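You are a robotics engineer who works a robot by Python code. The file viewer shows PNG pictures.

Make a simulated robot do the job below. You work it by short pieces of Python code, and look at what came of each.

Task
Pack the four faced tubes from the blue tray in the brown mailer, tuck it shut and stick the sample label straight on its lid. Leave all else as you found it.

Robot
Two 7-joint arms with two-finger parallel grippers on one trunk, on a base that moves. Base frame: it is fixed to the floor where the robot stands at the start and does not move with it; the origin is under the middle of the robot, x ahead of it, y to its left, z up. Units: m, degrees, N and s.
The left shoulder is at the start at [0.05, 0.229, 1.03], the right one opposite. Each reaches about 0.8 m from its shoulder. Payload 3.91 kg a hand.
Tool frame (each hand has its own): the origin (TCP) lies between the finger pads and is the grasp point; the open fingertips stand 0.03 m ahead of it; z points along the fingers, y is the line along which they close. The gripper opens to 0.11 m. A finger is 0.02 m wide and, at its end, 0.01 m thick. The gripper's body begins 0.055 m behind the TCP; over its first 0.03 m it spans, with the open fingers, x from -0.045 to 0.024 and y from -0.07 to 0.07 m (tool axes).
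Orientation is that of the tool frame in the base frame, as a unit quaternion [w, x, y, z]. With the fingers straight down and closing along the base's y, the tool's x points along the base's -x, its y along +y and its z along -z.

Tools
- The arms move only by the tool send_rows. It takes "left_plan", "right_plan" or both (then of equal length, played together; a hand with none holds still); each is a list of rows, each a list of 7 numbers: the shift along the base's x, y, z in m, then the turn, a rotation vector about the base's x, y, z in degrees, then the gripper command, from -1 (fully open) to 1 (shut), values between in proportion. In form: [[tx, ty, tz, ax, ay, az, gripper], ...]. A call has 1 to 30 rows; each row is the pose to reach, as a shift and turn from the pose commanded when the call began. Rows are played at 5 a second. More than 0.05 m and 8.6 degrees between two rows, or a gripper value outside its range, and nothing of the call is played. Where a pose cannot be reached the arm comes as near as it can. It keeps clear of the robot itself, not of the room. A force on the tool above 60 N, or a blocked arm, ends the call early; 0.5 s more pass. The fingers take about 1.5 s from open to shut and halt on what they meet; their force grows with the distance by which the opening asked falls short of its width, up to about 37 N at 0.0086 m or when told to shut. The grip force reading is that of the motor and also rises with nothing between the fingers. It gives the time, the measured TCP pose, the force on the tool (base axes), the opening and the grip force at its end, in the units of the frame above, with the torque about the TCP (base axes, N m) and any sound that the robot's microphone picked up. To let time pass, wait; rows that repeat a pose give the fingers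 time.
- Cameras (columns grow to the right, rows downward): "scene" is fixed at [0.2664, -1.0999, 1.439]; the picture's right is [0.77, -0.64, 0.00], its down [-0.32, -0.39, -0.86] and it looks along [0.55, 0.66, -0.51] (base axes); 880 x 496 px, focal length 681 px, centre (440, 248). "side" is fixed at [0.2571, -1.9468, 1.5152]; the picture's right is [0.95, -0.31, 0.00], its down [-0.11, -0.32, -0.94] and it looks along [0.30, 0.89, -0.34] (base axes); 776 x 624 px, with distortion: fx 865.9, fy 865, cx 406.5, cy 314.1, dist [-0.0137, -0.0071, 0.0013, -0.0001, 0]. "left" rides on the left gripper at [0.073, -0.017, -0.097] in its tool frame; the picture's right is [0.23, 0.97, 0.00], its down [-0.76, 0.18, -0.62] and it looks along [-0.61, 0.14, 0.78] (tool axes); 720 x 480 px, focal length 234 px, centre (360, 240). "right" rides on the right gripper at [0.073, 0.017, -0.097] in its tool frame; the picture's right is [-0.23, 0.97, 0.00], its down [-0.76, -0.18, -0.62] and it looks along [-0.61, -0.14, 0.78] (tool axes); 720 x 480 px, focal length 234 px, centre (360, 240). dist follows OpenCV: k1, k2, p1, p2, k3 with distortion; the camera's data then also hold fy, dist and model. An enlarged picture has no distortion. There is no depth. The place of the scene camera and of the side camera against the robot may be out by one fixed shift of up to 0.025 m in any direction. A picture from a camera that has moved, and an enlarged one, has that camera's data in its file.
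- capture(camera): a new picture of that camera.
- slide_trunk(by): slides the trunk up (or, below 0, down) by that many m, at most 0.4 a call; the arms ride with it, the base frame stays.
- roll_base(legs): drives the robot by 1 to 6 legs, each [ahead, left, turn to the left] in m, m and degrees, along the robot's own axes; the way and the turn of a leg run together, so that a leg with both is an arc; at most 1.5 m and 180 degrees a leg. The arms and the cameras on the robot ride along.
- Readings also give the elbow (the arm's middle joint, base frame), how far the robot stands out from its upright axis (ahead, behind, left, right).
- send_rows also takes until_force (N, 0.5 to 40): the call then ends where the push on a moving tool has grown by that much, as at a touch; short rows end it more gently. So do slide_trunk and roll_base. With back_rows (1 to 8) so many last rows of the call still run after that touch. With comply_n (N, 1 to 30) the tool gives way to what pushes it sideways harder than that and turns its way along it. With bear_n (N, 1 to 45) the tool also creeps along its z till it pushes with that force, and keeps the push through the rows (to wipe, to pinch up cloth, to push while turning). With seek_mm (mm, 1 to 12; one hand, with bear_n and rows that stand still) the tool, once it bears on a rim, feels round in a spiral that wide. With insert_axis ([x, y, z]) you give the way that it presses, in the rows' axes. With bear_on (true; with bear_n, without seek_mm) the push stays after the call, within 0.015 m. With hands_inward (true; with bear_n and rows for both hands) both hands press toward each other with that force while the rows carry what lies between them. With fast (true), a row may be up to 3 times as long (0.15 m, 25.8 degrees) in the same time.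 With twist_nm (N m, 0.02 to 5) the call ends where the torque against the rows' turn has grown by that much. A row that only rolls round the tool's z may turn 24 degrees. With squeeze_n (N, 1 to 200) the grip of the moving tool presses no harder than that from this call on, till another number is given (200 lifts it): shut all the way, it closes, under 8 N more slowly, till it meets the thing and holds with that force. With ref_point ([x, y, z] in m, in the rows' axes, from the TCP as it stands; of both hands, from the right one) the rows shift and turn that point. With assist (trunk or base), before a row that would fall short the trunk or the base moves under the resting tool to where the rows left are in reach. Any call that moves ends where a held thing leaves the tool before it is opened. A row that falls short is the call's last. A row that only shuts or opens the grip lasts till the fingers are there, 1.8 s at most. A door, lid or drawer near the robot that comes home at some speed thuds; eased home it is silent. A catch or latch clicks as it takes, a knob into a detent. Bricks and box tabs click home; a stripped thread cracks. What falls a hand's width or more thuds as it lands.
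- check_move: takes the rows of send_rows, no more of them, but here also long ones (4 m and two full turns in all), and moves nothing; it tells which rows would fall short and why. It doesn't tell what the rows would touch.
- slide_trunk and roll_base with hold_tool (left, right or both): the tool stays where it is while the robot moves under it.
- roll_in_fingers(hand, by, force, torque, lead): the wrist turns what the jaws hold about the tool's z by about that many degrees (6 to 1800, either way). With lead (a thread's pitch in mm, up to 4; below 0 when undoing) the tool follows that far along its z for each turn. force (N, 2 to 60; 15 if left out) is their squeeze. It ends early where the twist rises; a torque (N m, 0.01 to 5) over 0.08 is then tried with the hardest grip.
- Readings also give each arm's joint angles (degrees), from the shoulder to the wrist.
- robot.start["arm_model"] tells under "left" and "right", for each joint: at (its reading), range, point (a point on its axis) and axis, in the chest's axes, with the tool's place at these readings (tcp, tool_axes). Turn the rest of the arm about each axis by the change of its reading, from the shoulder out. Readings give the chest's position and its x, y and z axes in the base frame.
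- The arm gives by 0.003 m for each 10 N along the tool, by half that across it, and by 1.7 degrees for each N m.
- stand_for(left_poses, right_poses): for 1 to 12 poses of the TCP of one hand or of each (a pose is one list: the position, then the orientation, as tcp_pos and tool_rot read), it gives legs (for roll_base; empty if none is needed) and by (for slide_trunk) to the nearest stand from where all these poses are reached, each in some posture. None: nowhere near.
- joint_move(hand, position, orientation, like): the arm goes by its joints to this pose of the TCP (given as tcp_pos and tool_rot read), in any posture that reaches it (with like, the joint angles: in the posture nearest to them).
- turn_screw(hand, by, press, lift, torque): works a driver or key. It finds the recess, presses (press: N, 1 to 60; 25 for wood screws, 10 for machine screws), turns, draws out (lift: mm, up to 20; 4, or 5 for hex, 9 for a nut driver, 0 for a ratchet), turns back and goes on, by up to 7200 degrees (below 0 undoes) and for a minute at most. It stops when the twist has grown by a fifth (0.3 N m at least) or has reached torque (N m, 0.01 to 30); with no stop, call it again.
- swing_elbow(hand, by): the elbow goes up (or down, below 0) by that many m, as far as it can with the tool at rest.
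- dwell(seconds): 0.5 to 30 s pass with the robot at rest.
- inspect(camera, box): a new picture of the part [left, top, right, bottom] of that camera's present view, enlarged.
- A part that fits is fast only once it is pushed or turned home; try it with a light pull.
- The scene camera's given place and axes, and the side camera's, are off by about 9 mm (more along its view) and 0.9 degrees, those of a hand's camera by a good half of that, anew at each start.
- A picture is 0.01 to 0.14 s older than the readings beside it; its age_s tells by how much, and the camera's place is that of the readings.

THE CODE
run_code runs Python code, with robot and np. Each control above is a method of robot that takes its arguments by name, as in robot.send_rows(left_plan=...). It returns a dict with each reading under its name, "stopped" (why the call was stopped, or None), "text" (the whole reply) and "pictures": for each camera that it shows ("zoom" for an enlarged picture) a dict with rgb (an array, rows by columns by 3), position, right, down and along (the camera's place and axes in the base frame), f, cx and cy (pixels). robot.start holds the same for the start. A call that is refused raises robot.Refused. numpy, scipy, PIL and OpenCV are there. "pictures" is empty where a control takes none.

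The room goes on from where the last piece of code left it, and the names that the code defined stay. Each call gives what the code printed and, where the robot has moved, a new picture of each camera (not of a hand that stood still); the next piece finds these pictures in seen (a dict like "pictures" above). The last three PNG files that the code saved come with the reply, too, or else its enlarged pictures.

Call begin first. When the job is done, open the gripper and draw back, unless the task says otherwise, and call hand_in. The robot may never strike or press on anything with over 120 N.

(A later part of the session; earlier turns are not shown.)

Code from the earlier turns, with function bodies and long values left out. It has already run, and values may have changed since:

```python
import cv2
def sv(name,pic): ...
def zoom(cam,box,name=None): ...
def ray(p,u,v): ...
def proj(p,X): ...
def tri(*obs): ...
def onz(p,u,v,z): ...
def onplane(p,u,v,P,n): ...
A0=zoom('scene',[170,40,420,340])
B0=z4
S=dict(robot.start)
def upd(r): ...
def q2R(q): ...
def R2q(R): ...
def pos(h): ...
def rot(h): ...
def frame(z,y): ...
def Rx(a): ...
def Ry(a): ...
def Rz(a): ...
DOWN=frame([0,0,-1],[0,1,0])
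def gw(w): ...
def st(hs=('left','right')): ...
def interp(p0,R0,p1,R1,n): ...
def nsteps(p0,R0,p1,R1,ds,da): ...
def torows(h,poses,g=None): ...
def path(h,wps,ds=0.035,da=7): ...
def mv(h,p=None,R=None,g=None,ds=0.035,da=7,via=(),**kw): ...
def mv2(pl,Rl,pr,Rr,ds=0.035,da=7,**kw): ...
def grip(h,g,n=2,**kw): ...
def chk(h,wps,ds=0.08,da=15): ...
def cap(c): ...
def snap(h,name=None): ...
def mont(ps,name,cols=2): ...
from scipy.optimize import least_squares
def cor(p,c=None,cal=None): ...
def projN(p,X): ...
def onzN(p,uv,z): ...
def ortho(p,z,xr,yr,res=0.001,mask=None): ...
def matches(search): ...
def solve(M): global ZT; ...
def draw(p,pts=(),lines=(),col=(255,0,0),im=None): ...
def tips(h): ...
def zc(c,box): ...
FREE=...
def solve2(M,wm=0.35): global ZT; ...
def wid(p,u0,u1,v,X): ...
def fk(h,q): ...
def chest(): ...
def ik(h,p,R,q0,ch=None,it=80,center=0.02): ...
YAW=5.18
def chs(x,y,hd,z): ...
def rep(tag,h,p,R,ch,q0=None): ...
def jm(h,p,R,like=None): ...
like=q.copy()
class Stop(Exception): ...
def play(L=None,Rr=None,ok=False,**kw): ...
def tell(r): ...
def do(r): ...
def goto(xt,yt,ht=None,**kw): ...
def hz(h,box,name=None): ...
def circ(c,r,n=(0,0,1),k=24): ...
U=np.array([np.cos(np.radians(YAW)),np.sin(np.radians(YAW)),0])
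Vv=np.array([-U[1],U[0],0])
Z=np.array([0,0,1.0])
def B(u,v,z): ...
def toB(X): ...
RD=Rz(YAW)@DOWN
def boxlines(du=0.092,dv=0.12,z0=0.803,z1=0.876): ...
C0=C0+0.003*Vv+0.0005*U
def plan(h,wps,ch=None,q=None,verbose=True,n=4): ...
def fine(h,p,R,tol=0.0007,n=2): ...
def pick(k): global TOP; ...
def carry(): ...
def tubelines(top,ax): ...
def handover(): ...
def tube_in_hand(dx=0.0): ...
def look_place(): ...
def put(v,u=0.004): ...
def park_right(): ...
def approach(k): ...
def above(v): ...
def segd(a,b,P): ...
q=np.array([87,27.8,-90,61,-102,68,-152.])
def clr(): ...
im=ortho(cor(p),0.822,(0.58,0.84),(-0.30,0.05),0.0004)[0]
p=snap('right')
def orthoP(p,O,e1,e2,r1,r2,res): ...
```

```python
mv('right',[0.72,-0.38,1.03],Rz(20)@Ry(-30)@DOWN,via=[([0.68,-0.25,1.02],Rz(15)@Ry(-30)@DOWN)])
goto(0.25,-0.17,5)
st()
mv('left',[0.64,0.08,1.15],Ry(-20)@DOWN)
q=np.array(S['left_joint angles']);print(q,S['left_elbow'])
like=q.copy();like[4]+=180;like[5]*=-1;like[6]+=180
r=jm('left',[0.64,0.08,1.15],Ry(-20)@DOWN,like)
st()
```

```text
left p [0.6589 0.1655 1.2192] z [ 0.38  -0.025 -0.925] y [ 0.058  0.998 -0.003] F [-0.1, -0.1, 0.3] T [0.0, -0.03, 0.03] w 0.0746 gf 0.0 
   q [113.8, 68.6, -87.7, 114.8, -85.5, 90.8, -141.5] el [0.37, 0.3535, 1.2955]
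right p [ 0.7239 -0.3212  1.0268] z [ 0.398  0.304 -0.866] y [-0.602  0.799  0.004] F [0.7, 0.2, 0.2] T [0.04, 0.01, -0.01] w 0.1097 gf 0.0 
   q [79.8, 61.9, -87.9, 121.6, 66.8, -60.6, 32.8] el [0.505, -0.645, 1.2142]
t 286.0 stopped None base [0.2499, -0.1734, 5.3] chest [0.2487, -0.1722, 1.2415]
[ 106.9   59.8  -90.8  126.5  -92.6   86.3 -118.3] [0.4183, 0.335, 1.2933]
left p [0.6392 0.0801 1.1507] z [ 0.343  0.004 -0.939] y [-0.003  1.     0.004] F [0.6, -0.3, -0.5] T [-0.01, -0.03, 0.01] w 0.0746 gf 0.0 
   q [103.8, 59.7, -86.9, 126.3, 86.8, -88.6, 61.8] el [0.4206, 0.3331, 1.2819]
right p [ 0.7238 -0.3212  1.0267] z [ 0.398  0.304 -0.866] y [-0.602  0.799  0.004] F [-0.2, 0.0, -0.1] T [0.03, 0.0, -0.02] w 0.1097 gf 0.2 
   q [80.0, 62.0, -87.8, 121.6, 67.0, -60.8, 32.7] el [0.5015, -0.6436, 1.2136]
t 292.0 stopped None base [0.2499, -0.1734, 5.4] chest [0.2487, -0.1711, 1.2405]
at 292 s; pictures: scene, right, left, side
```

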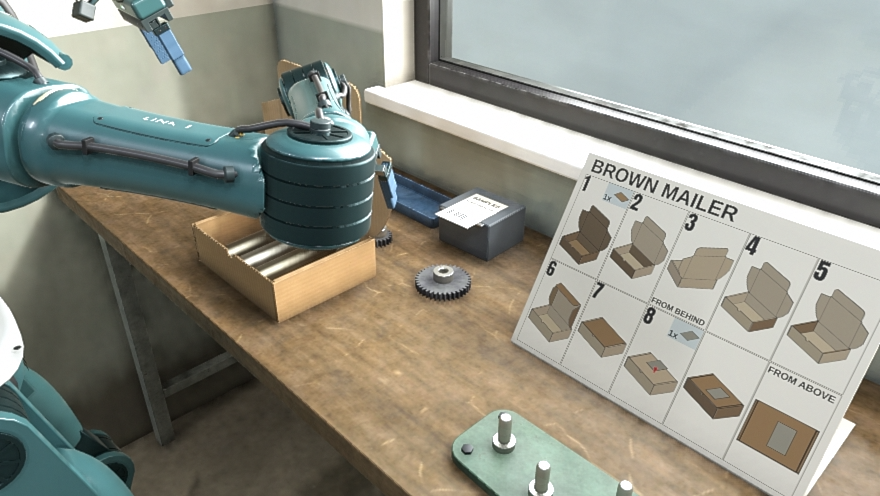

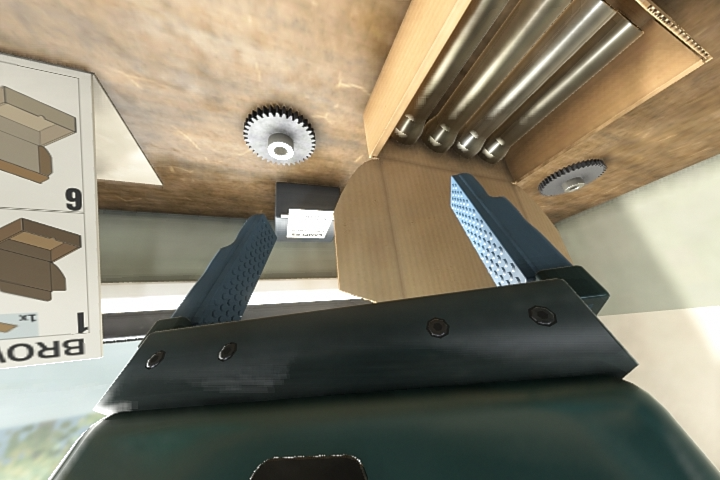

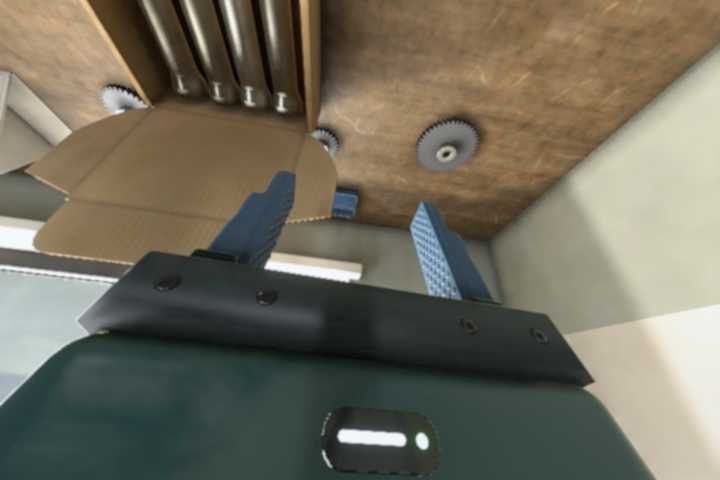

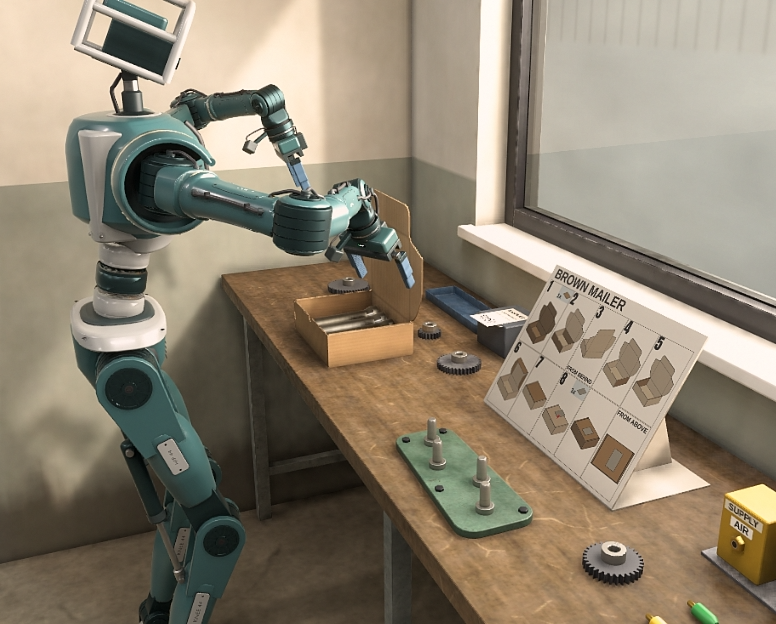

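```python
RHL=frame(-Z,U);RHR=frame(-Z,-U)
def pushR(side,yaw=20,pitch=10):
    # side=-1 right wing, +1 left wing; camera underneath
    d=-side*np.cos(np.radians(yaw))*Vv+np.sin(np.radians(yaw))*U
    z=np.cos(np.radians(pitch))*d-np.sin(np.radians(pitch))*Z
    return frame(z,np.cross(z,-Z))
def tipto(T,R): return np.array(T)-0.03*R[:,2]
RW=pushR(-1)
print(RW)
plan('left',[(B(0.09,0.03,1.19),RHL),(B(0.0955,0.03,1.105),RHL)])
plan('right',[(tipto(B(0.03,-0.23,1.0),RW),RW),(tipto(B(0.135,-0.21,1.0),RW),RW),(tipto(B(0.13,-0.15,1.0),RW),RW),(tipto(B(0.06,-0.09,1.0),RW),RW)])
mv('right',tipto(B(0.03,-0.23,1.0),RW),RW,g=1.0)
mv('left',B(0.0955,0.03,1.18),RHL,via=[(B(0.0,0.12,1.2),Rz(-45)@DOWN)],g=gw(0.04))
fine('left',B(0.0955,0.03,1.18),RHL)
st()
```

```text
[[-0.0444 -0.9667  0.2519]
 [-0.1679  0.2558  0.952 ]
 [-0.9848 -0.     -0.1736]]
left [ 0.794 -0.085  1.19 ] err 0.0000 m 16 [106.   8. -91.  57. 103. -99. -40.] el [0.572 0.11  1.327] wr [ 0.794 -0.085  1.38 ]
left [ 0.799 -0.085  1.105] err 0.0000 m 25 [100.   9. -98.  61. 102. -90. -39.] el [0.578 0.119 1.293] wr [ 0.799 -0.085  1.295]
right [ 0.75  -0.378  1.005] err 0.0000 m 22 [ 19.  58. -29.  89. 142. -55. -91.] el [ 0.417 -0.643  1.082] wr [ 0.702 -0.559  1.038]
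right [ 0.853 -0.349  1.005] err 0.0000 m 41 [ 38.  36. -26.  62. 123. -68. -85.] el [ 0.505 -0.555  1.05 ] wr [ 0.805 -0.53   1.038]
right [ 0.842 -0.289  1.005] err 0.0000 m 50 [ 34.  31. -23.  70. 114. -63. -79.] el [ 0.5   -0.53   1.027] wr [ 0.795 -0.47   1.038]
right [ 0.767 -0.236  1.005] err 0.0000 m 51 [ 21.  32. -22.  93. 105. -53. -68.] el [ 0.448 -0.539  0.997] wr [ 0.719 -0.417  1.038]
left p [ 0.7986 -0.0831  1.1789] z [-0.003 -0.    -1.   ] y [ 0.997  0.083 -0.003] F [-0.5, 0.0, 0.3] T [0.01, 0.02, 0.04] w 0.0395 gf 0.0 
   q [101.8, 7.2, -85.5, 56.1, 96.7, -101.6, -40.5] el [0.5747, 0.1076, 1.3069]
right p [ 0.7499 -0.3783  1.0066] z [ 0.254  0.951 -0.178] y [-0.966  0.258 -0.002] F [-0.7, -0.4, 0.7] T [-0.01, -0.01, -0.01] w 0.0002 gf 0.1 
   q [32.5, 65.2, -51.5, 89.0, 158.6, -49.7, -102.1] el [0.4302, -0.6586, 1.1268]
t 299.1 stopped None base [0.2499, -0.1734, 5.4] chest [0.2485, -0.1725, 1.2435]
at 299 s; pictures: scene, right, left, side
```

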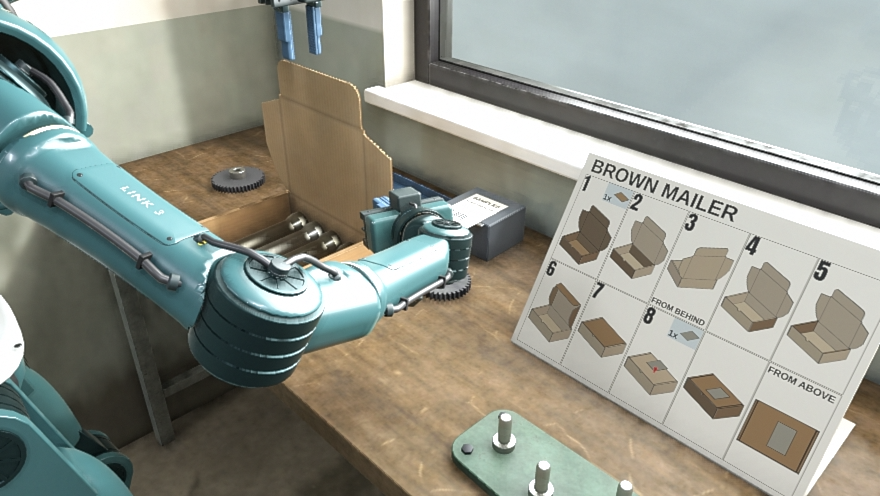

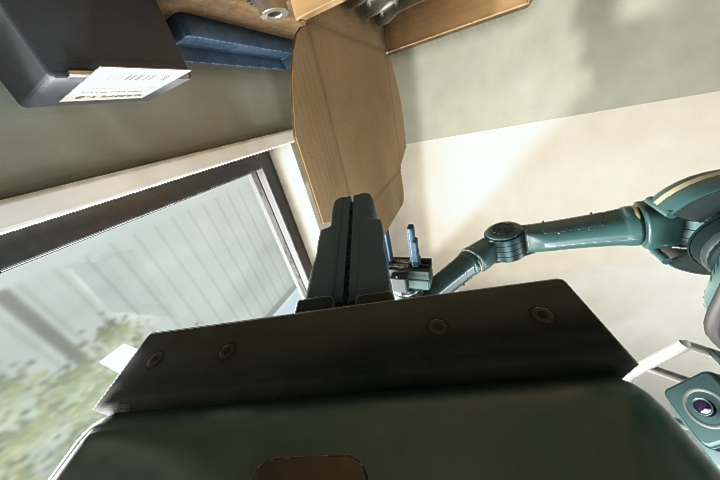

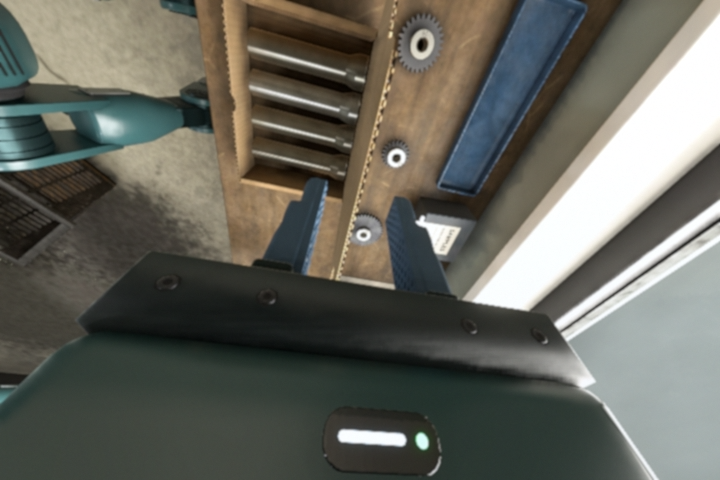

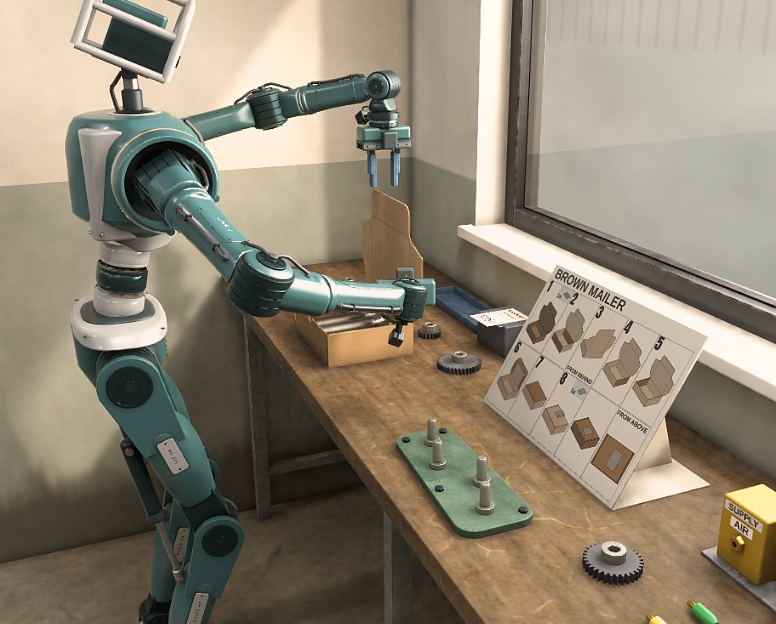

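```python
mv('left',B(0.0955,0.03,1.092),RHL,ds=0.02)
fine('left',B(0.0955,0.03,1.092),RHL)
grip('left',gw(0.005),n=3)
mv('right',tipto(B(0.128,-0.152,1.0),RW),RW,via=[(tipto(B(0.135,-0.215,1.0),RW),RW)],ds=0.02)
fine('right',tipto(B(0.128,-0.152,1.0),RW),RW)
st()
z=zc('side',[340,150,480,350]);sv('z1',z)
```

```text
left p [ 0.799  -0.0846  1.0919] z [-0.006 -0.    -1.   ] y [ 0.996  0.092 -0.006] F [0.4, -0.1, -0.2] T [0.0, -0.03, -0.01] w 0.0045 gf 0.1 
   q [95.3, 9.3, -90.5, 61.6, 94.6, -93.0, -37.7] el [0.5787, 0.1209, 1.2658]
right p [ 0.8406 -0.2923  1.0052] z [ 0.251  0.952 -0.175] y [-0.967  0.255 -0.001] F [0.0, 0.1, -0.9] T [0.05, -0.04, 0.01] w 0.0002 gf 0.1 
   q [43.6, 41.9, -47.8, 70.7, 137.6, -52.2, -87.8] el [0.5133, -0.5742, 1.0744]
t 306.2 stopped None base [0.2499, -0.1734, 5.4] chest [0.2476, -0.1719, 1.2377]
at 306 s; pictures: scene, right, left, side, z1.png
```

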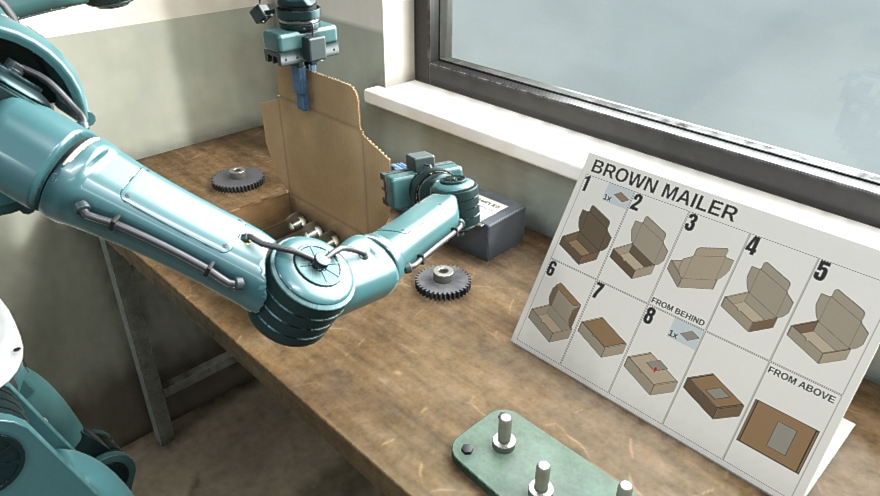

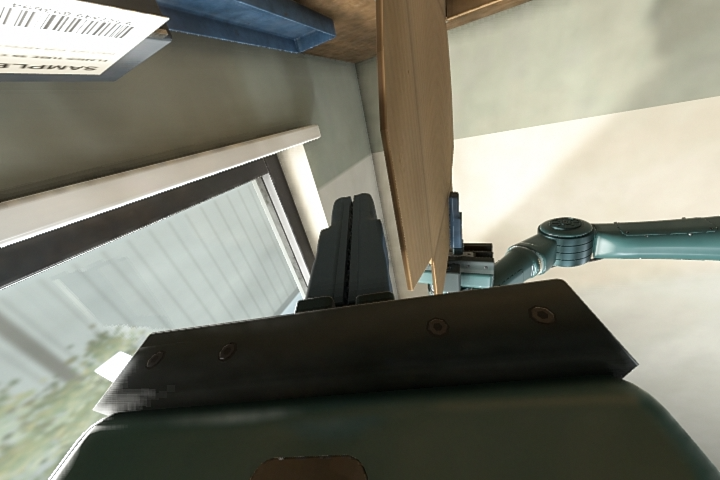

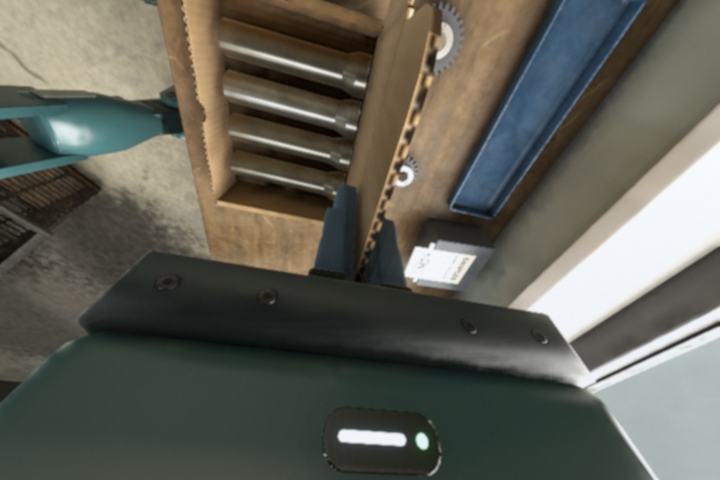

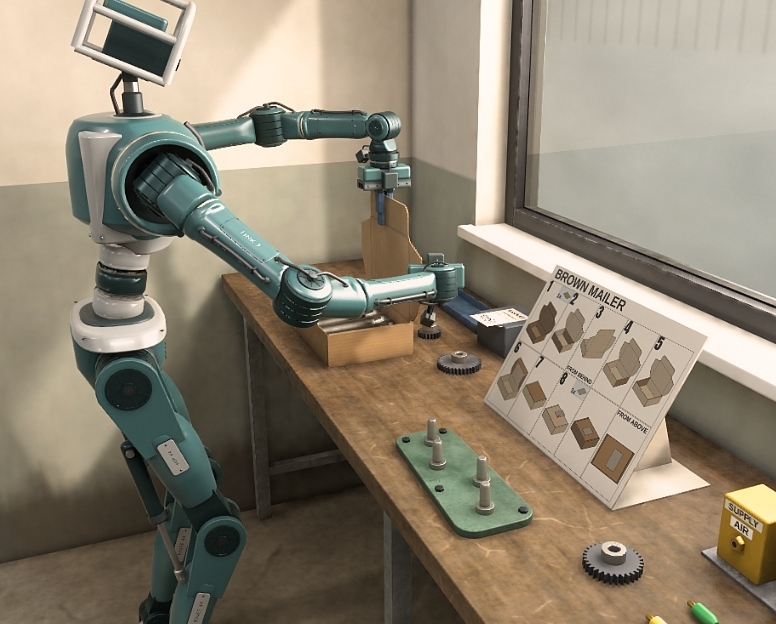

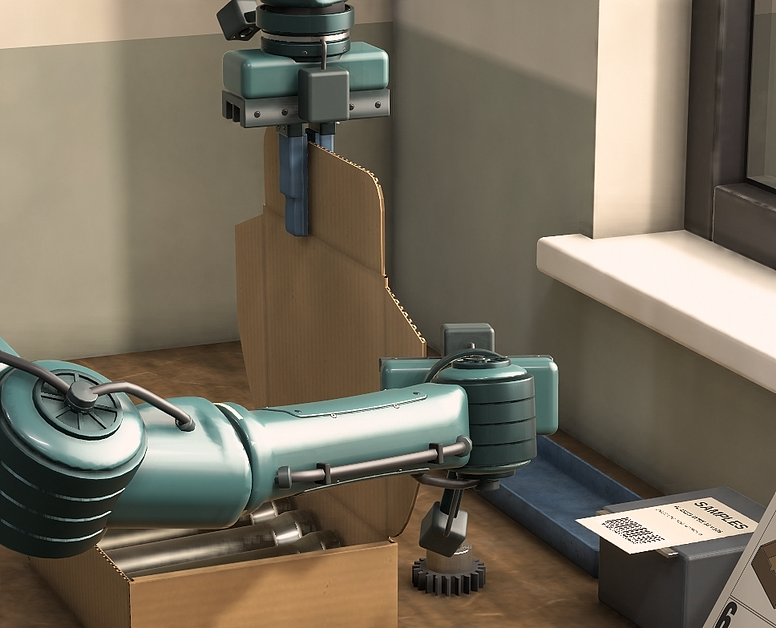

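```python
def sweep(h,side,pts,z=1.0,R=None,ds=0.008):
    R=pushR(side) if R is None else R
    o='left' if h=='right' else 'right'
    for u,v in pts:
        r=mv(h,tipto(B(u,side*v,z),R),R,ds=ds,until_force=8)
        print((u,v),toB(pos(h)+0.03*rot(h)[:,2]),S[h+'_force'],S[o+'_force'],r['stopped'])
        if r['stopped']: raise Stop('force')
sweep('right',-1,[(0.095,0.155),(0.07,0.148),(0.056,0.13),(0.056,0.108)])
z=zc('scene',[230,50,430,290]);sv('z1',z)
p=snap('left','z2')
```

```text
(0.095, 0.155) [ 0.098  -0.1555  1.0007] [3.5, 0.9, 0.6] [-1.9, -1.5, -0.2] None
(0.07, 0.148) [ 0.07   -0.1487  1.0016] [4.7, -1.5, 1.7] [-3.5, -0.2, 1.1] None
(0.056, 0.13) [ 0.0564 -0.1323  1.001 ] [5.0, -1.9, 1.3] [-4.2, 0.4, 0.7] None
(0.056, 0.108) [ 0.0553 -0.1091  0.9987] [0.7, -7.2, 0.8] [-1.4, 0.9, 1.5] None
at 312 s; pictures: scene, right, side, z1.png, z2.png
```

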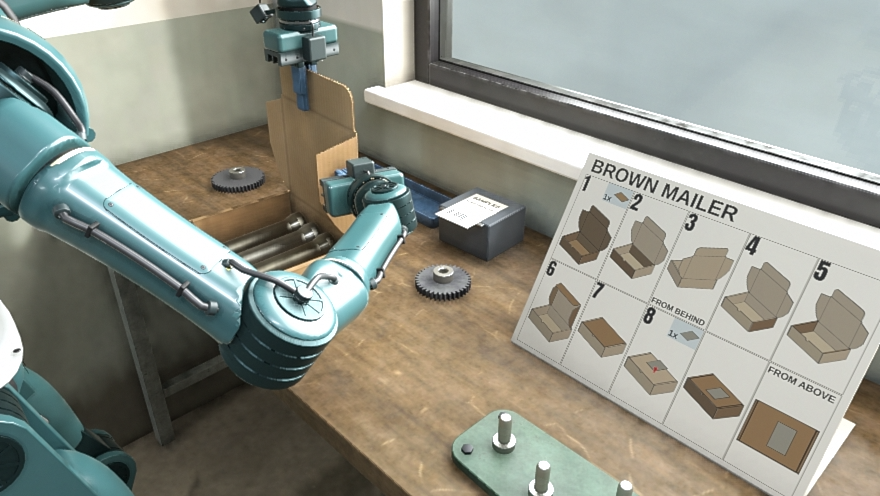

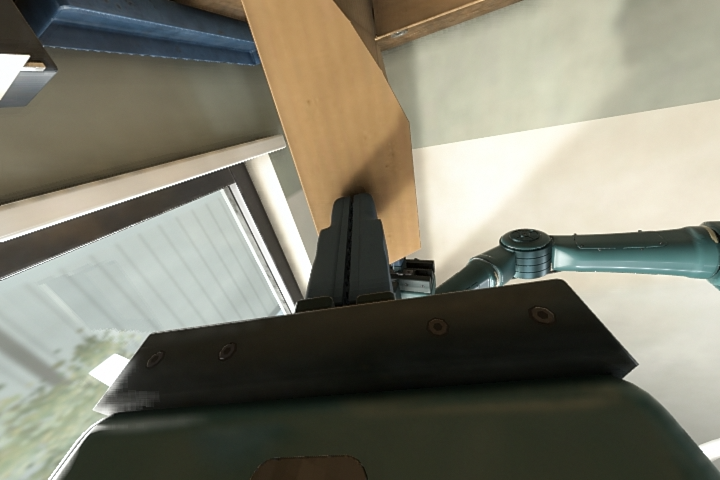

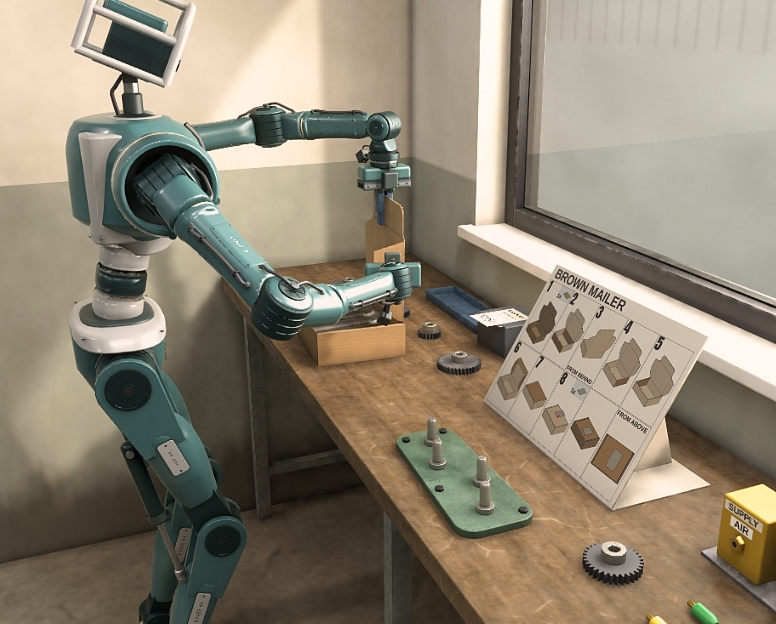

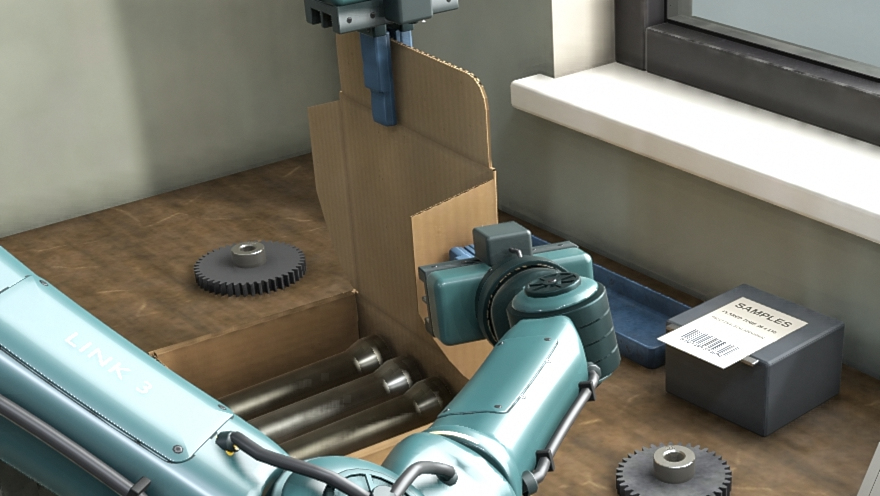

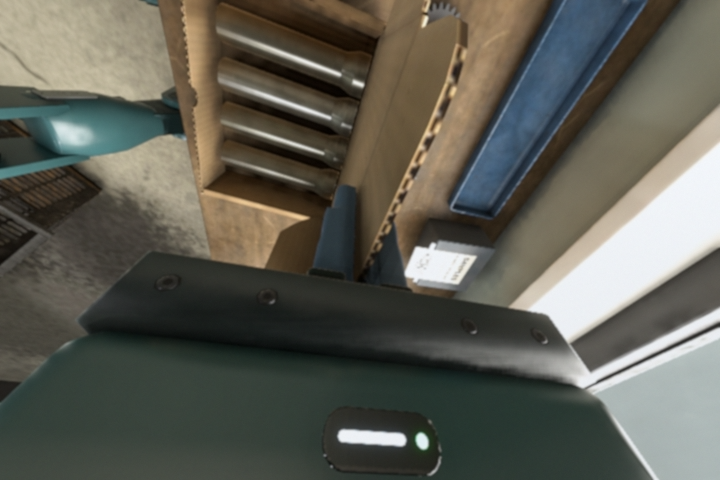

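```python
zb=zc('side',[285,180,435,375])
mv('right',tipto(B(0.05,-0.20,1.0),RW),RW,ds=0.015)
mv('right',tipto(B(-0.02,-0.26,1.05),RW),RW,ds=0.03)
do(robot.dwell(seconds=1))
a=zc('scene',[170,40,420,340]);b=zc('side',[280,175,460,385])
sv('z1',draw(cor(a),lines=boxlines(0.094)));sv('z2',draw(cor(b),lines=boxlines(0.094)))
p=hz('left',[150,0,540,290]);sv('z3',draw(cor(p),lines=boxlines(0.094)))
st()
```

```text
left p [ 0.7984 -0.0842  1.0927] z [-0.001 -0.001 -1.   ] y [ 0.996  0.089 -0.001] F [-0.1, 0.0, 0.4] T [0.01, 0.08, -0.01] w 0.0047 gf 0.4 
   q [95.4, 9.3, -90.5, 61.5, 94.7, -93.1, -37.8] el [0.5815, 0.1212, 1.2649]
right p [ 0.7035 -0.4109  1.0546] z [ 0.247  0.953 -0.177] y [-0.968  0.251  0.002] F [-0.1, -0.2, -0.2] T [0.03, 0.02, -0.01] w 0.0002 gf 0.1 
   q [0.7, 65.4, -7.9, 101.1, 143.4, -57.0, -85.3] el [0.3662, -0.6733, 1.1037]
t 316.4 stopped None base [0.2499, -0.1734, 5.4] chest [0.2479, -0.1719, 1.2366]
at 316 s; pictures: scene, right, side, z1.png, z2.png, z3.png
```

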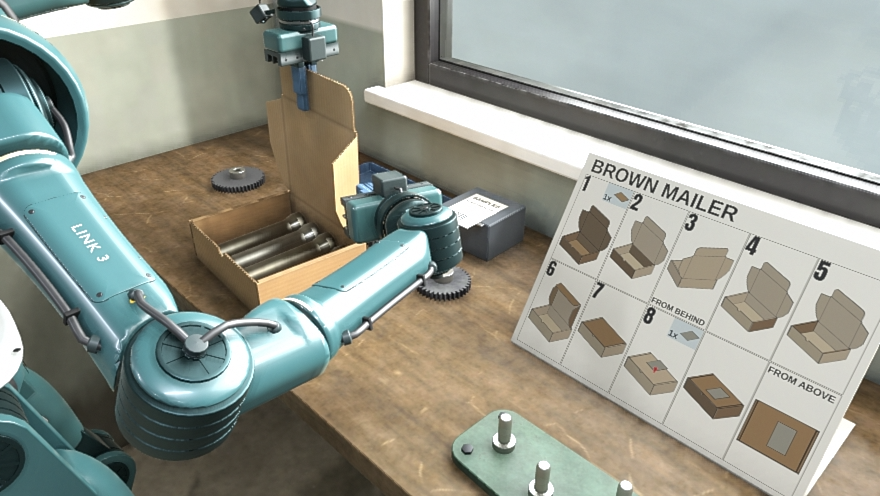

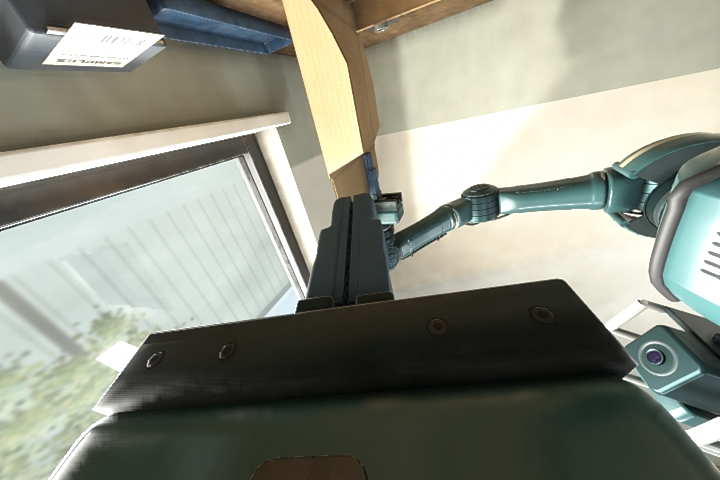

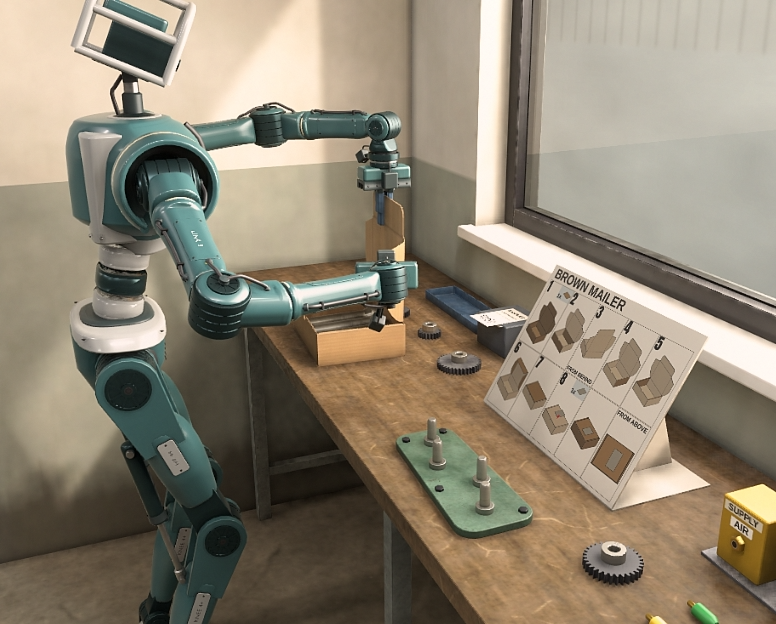

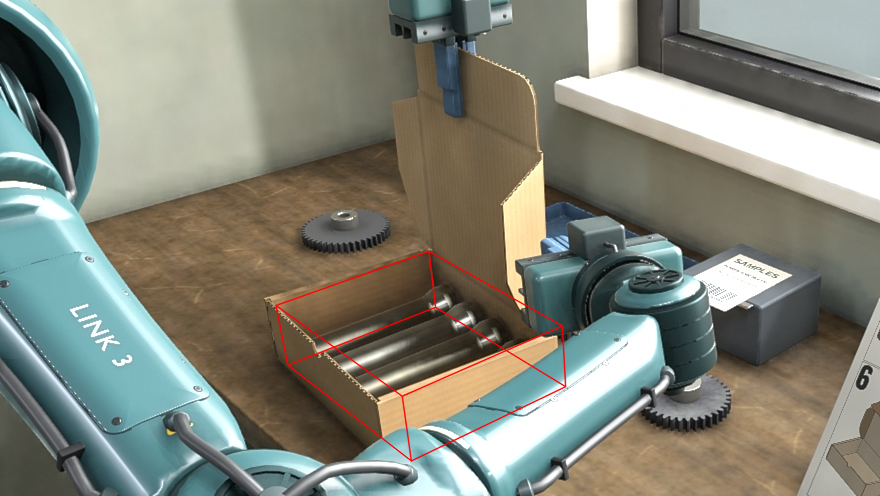

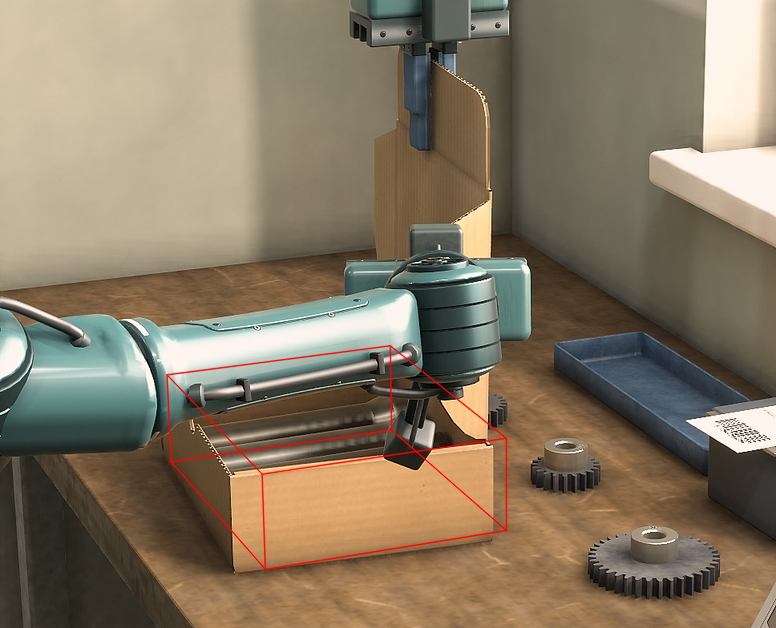

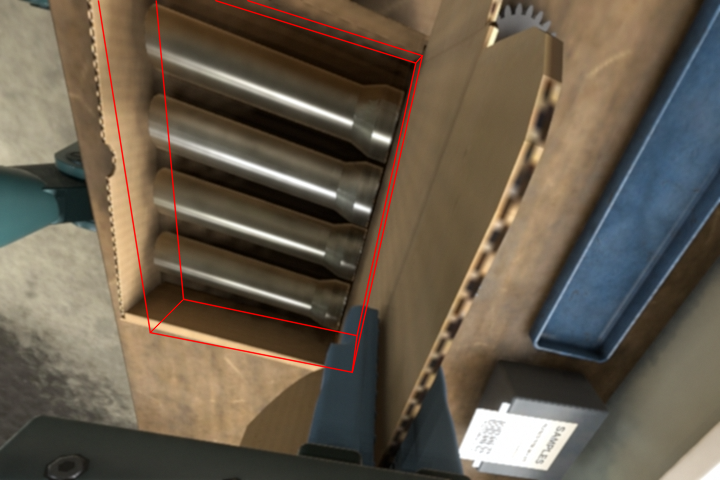

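```python
C00,YAW0=C0.copy(),YAW
def setbox(c,yaw):
    global C0,YAW,U,Vv,RD
    C0=np.array([c[0],c[1],0.0]);YAW=float(yaw);U=Rz(YAW)@[1,0,0];Vv=Rz(YAW)@[0,1,0];RD=Rz(YAW)@DOWN
REF={('scene','FRt'):toB(onz(cor(A0),406,400,0.876)),('scene','FLt'):toB(onz(cor(A0),270,304,0.876)),('scene','BRt'):toB(onz(cor(A0),571,328,0.877)),
('scene','FRb'):toB(onz(cor(A0),414,465,0.8)),('scene','BRb'):toB(onz(cor(A0),574,390,0.8)),
('side','FRt'):toB(onz(cor(B0),263,478,0.876)),('side','FRb'):toB(onz(cor(B0),266,575,0.8)),('side','BRb'):toB(onz(cor(B0),517,536,0.8)),('side','FLt'):toB(onz(cor(B0),162,374,0.876)),('side','BRt'):toB(onz(cor(B0),515,439,0.877))}
NOM={'FRt':(-0.0975,-0.130,0.875),'FLt':(-0.0975,0.130,0.875),'BRt':(0.0975,-0.130,0.877),'BLt':(0.0975,0.13,0.877),'FRb':(-0.0975,-0.13,0.8),'BRb':(0.0975,-0.13,0.8),'FLb':(-0.0975,0.13,0.8)}
def fitbox(obs):
    def res(x):
        out=[]
        for p,k,u,v in obs:
            l=np.array(REF.get((p['h'],k),NOM.get(k)) if isinstance(k,str) else k);X=Rz(x[2])@l+[x[0],x[1],0]
            o,d=ray(cor(p),u,v);out+=list(np.cross(X-o,d)*1000)
        return out
    s=least_squares(res,[C0[0],C0[1],YAW]);print('box',s.x,'shift',s.x[:2]-C00[:2],'res',np.abs(s.fun).max().round(2));setbox(s.x[:2],s.x[2])
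fitbox([(a,'FRt',378,403),(a,'FLt',264,299),(a,'BRt',556,336),(b,'FRt',230,475),(b,'FRb',235,572),(b,'BRb',493,539)])
HU,HZ,LL,CV,WW,FW=0.0955,0.876,0.187,0.1165,0.063,0.066
def lidf(th):
    t=np.radians(th);s=-np.cos(t)*U+np.sin(t)*Z;n=-np.sin(t)*U-np.cos(t)*Z   # along lid, inward normal
    return B(HU,0,HZ),s,n
def LP(th,s,v,w=0): O,es,en=lidf(th);return O+s*es+v*Vv+w*en
def WP(th,side,ph,s,r): return LP(th,s,side*(CV+r*np.cos(np.radians(ph))),r*np.sin(np.radians(ph)))
def FP(th,ps,v,r): return LP(th,LL+r*np.cos(np.radians(ps)),v,r*np.sin(np.radians(ps)))
def lidlines(th,pl,pr,ps):
    L=[];poly=lambda P:list(zip(P[:-1],P[1:]))
    L+=poly([LP(th,0,-CV),LP(th,LL,-CV),LP(th,LL,CV),LP(th,0,CV),LP(th,0,-CV)])
    for side,ph in((1,pl),(-1,pr)):
        L+=poly([WP(th,side,ph,s,r) for s,r in[(0.003,0),(0.005,0.011),(0.014,0.022),(0.04,0.042),(0.08,0.063),(0.16,0.063),(0.181,0)]])
    L+=poly([FP(th,ps,v,r) for v,r in[(-0.112,0),(-0.112,0.048),(-0.106,0.061),(-0.094,0.066),(0.094,0.066),(0.106,0.061),(0.112,0.048),(0.112,0)]])
    return L
def fitlid(obs,x0):
    # obs: (pic,kind,u,v); kinds: wl,wr (upper wing tips), wl2,wr2 (lower), cl,cr (lid corners), fl,fr
    def pt(k,x):
        return {'wl':WP(x[0],1,x[1],0.16,WW),'wr':WP(x[0],-1,x[2],0.16,WW),'wl2':WP(x[0],1,x[1],0.08,WW),'wr2':WP(x[0],-1,x[2],0.08,WW),'cl':LP(x[0],LL,CV),'cr':LP(x[0],LL,-CV),'fl':FP(x[0],x[3],0.106,0.061),'fr':FP(x[0],x[3],-0.106,0.061)}[k]
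    def res(x):
        out=[]
        for p,k,u,v in obs:
            o,d=ray(cor(p),u,v);out+=list(np.cross(pt(k,x)-o,d)*1000)
        return out+list((x-np.array(x0))*0.002)
    s=least_squares(res,x0);print('lid,left,right,flap',s.x.round(1),'res',np.abs(s.fun).max().round(2));return s.x
ST=fitlid([(a,'wr',503,205),(a,'cr',542,152),(a,'wl',393,102),(b,'cr',492,192)],[90,0,50,0])
sv('z1',draw(cor(a),lines=boxlines(0.094)+lidlines(*ST)));sv('z2',draw(cor(p),lines=boxlines(0.094)+lidlines(*ST)))
```

```text
box [ 0.6966 -0.1177  0.6651] shift [-0.0104  0.0054] res 1.07
lid,left,right,flap [92.   0.  67.4  0. ] res 1.7
at 316 s; pictures: z1.png, z2.png
```

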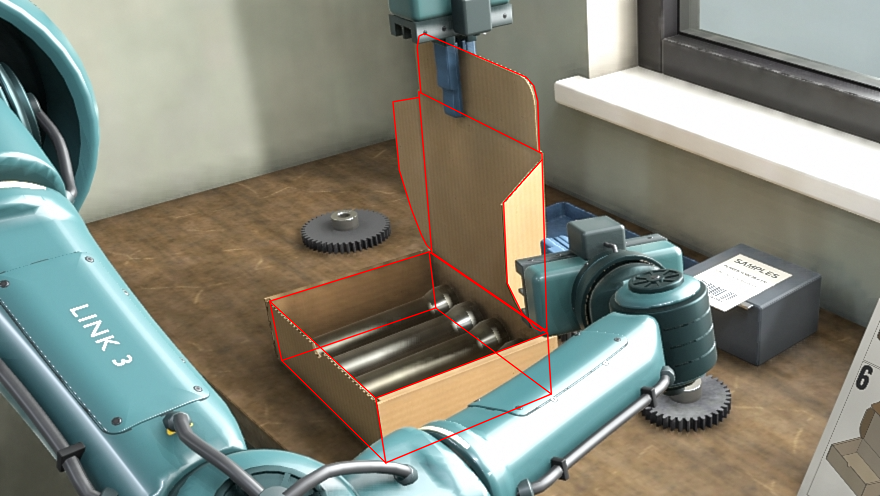

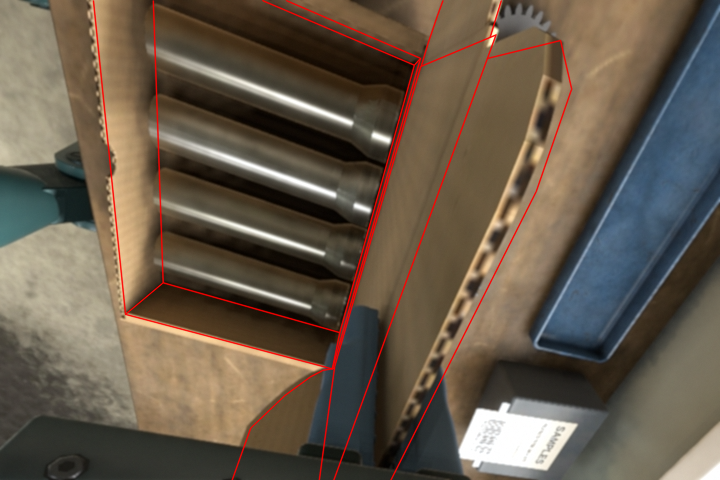

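```python
grip('left',gw(0.03),n=3)
RHL=frame(-Z,U);RHR=frame(-Z,-U)
mv('left',B(HU,-0.01,1.094),RHL,ds=0.015);fine('left',B(HU,-0.01,1.094),RHL)
grip('left',1.0,n=3,squeeze_n=30);st(['left'])
RW=pushR(-1)
mv('right',tipto(B(0.051,-0.165,1.01),RW),RW,via=[(tipto(B(0.04,-0.20,1.02),RW),RW)],ds=0.02);fine('right',tipto(B(0.051,-0.165,1.01),RW),RW)
sweep('right',-1,[(0.051,0.125),(0.051,0.105),(0.051,0.088)],z=1.01)
a1=zc('scene',[170,40,420,340]);sv('z3',draw(cor(a1),lines=boxlines(0.094)+lidlines(90,0,125,0)))
mv('right',tipto(B(0.045,-0.19,1.01),RW),RW,ds=0.015)
mv('right',tipto(B(-0.02,-0.28,1.05),RW),RW,ds=0.03)
do(robot.dwell(seconds=1))
a=zc('scene',[170,40,420,340]);b=zc('side',[280,175,460,385])
sv('z1',draw(cor(a),lines=boxlines(0.094)+lidlines(90,0,95,0)));sv('z2',draw(cor(b),lines=boxlines(0.094)+lidlines(90,0,95,0)))
```

```text
left p [ 0.7919 -0.1256  1.0965] z [ 0.006  0.    -1.   ] y [1.    0.011 0.006] F [-0.3, 0.2, -0.5] T [0.03, 0.01, -0.06] w 0.0023 gf 28.5 
   q [95.4, 4.0, -89.3, 59.5, 93.8, -93.4, -39.1] el [0.5837, 0.0927, 1.2647]
t 321.2 stopped None base [0.2499, -0.1734, 5.4] chest [0.2479, -0.1719, 1.2366]
(0.051, 0.125) [ 0.0513 -0.124   1.0093] [-1.0, -2.7, 0.2] [0.4, 0.5, -0.3] None
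(0.051, 0.105) [ 0.0517 -0.1066  1.0108] [0.1, -2.3, 1.2] [-2.1, 0.9, 0.4] None
(0.051, 0.088) [ 0.0519 -0.0879  1.01  ] [1.1, -5.0, 0.0] [0.2, 1.3, 0.4] None
at 333 s; pictures: scene, right, left, side, z3.png, z1.png, z2.png
```

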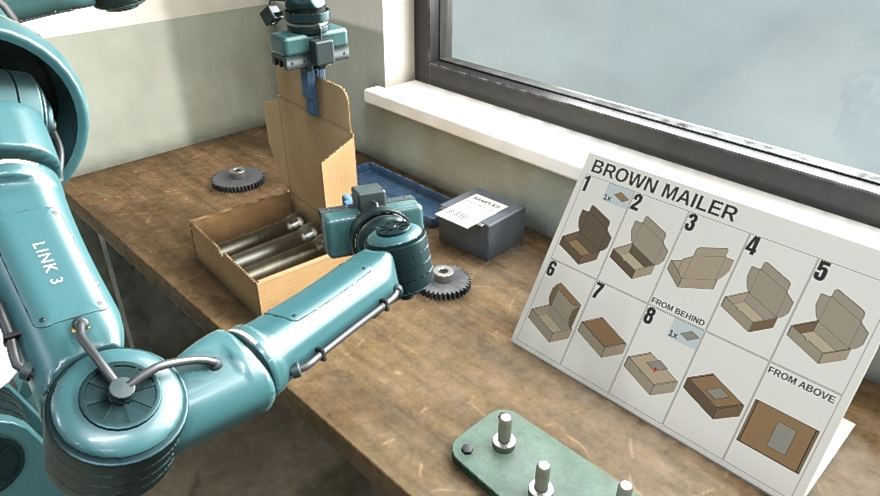

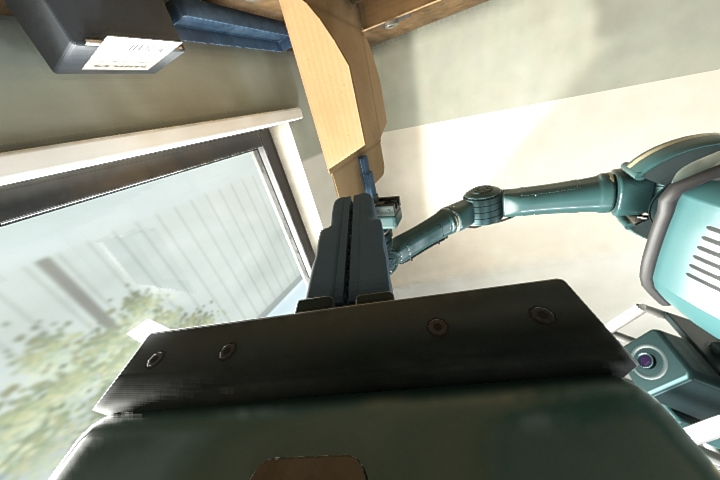

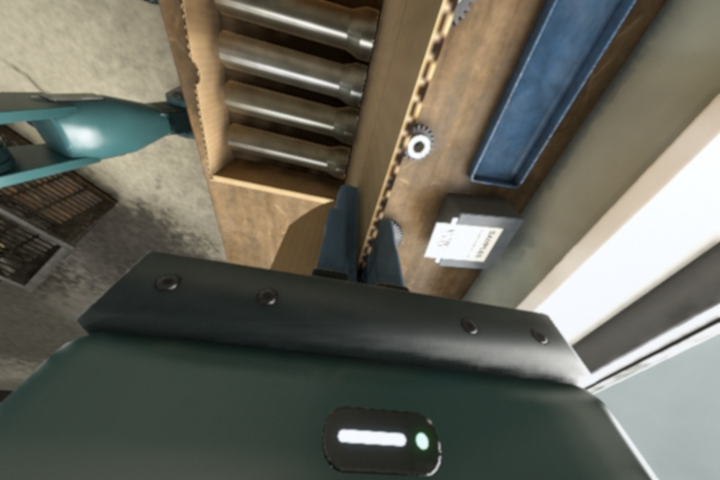

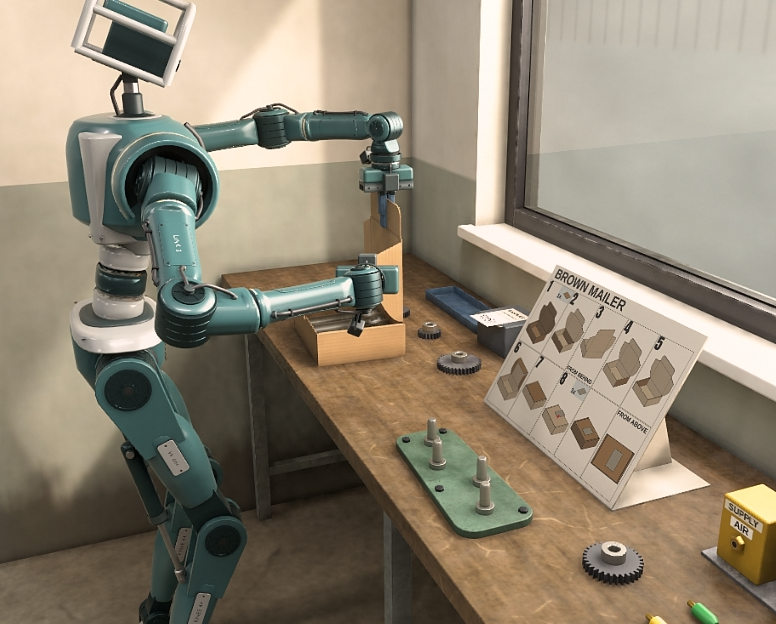

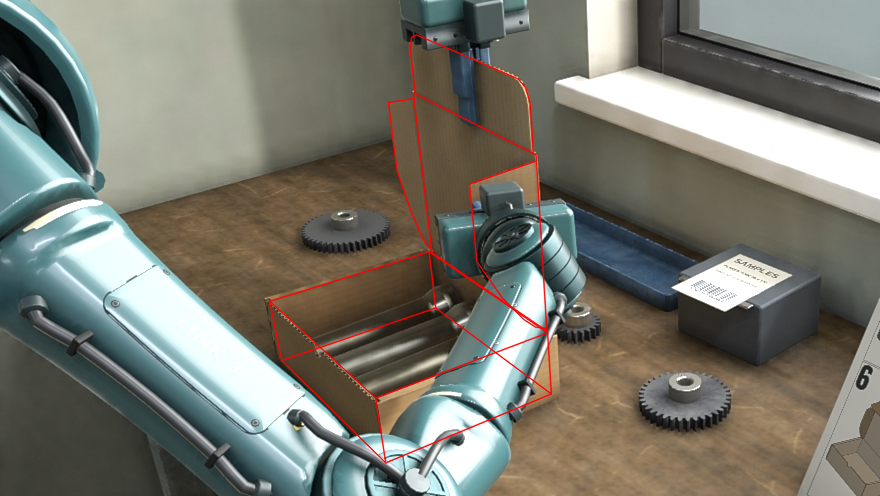

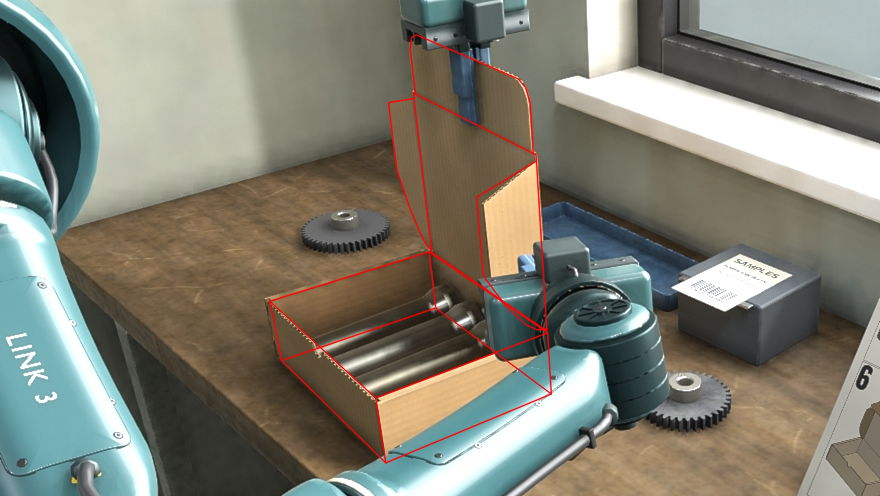

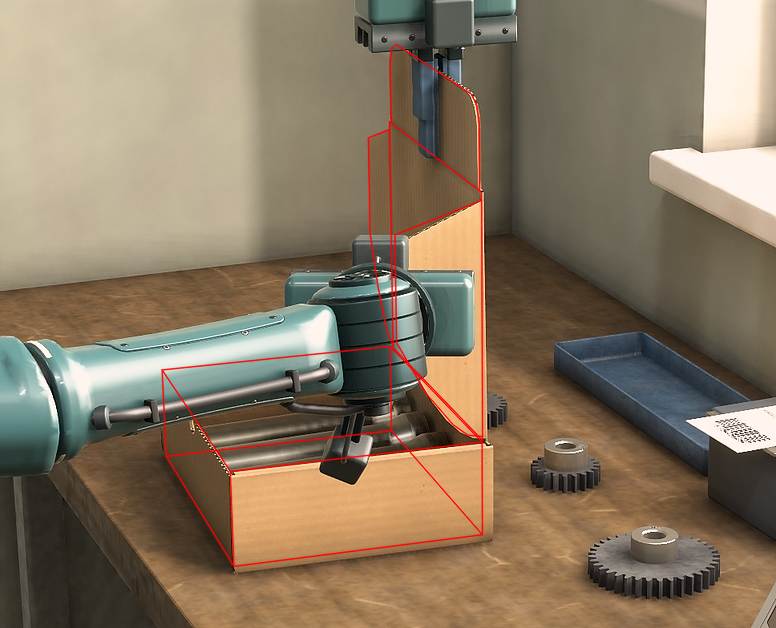

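```python
ST=fitlid([(a,'wr',482,199),(a,'cr',537,155),(a,'wl',388,102),(b,'cr',483,192)],[90,0,90,0])
mv('right',tipto(B(0.052,-0.14,1.01),RW),RW,via=[(tipto(B(0.04,-0.20,1.02),RW),RW)],ds=0.02);fine('right',tipto(B(0.052,-0.14,1.01),RW),RW)
sweep('right',-1,[(0.052,0.10),(0.053,0.079)],z=1.01)
mv('right',tipto(B(0.045,-0.19,1.01),RW),RW,ds=0.015)
mv('right',tipto(B(0.0,-0.30,1.06),RW),RW,ds=0.03)
do(robot.dwell(seconds=2))
a=zc('scene',[230,70,410,250]);p=hz('left',[180,120,450,300])
sv('z1',draw(cor(a),lines=boxlines(0.094)+lidlines(90,0,95,0)));sv('z2',draw(cor(p),lines=boxlines(0.094)+lidlines(90,0,95,0)))
```

```text
lid,left,right,flap [90.4  1.1 87.7  0. ] res 0.79
(0.052, 0.1) [ 0.0517 -0.1002  1.0106] [0.0, -2.2, 0.0] [-0.5, 0.6, 0.6] None
(0.053, 0.079) [ 0.0529 -0.0811  1.0104] [0.6, -4.6, -0.2] [-0.5, 1.2, 0.2] None
at 345 s; pictures: scene, right, side, z1.png, z2.png
```

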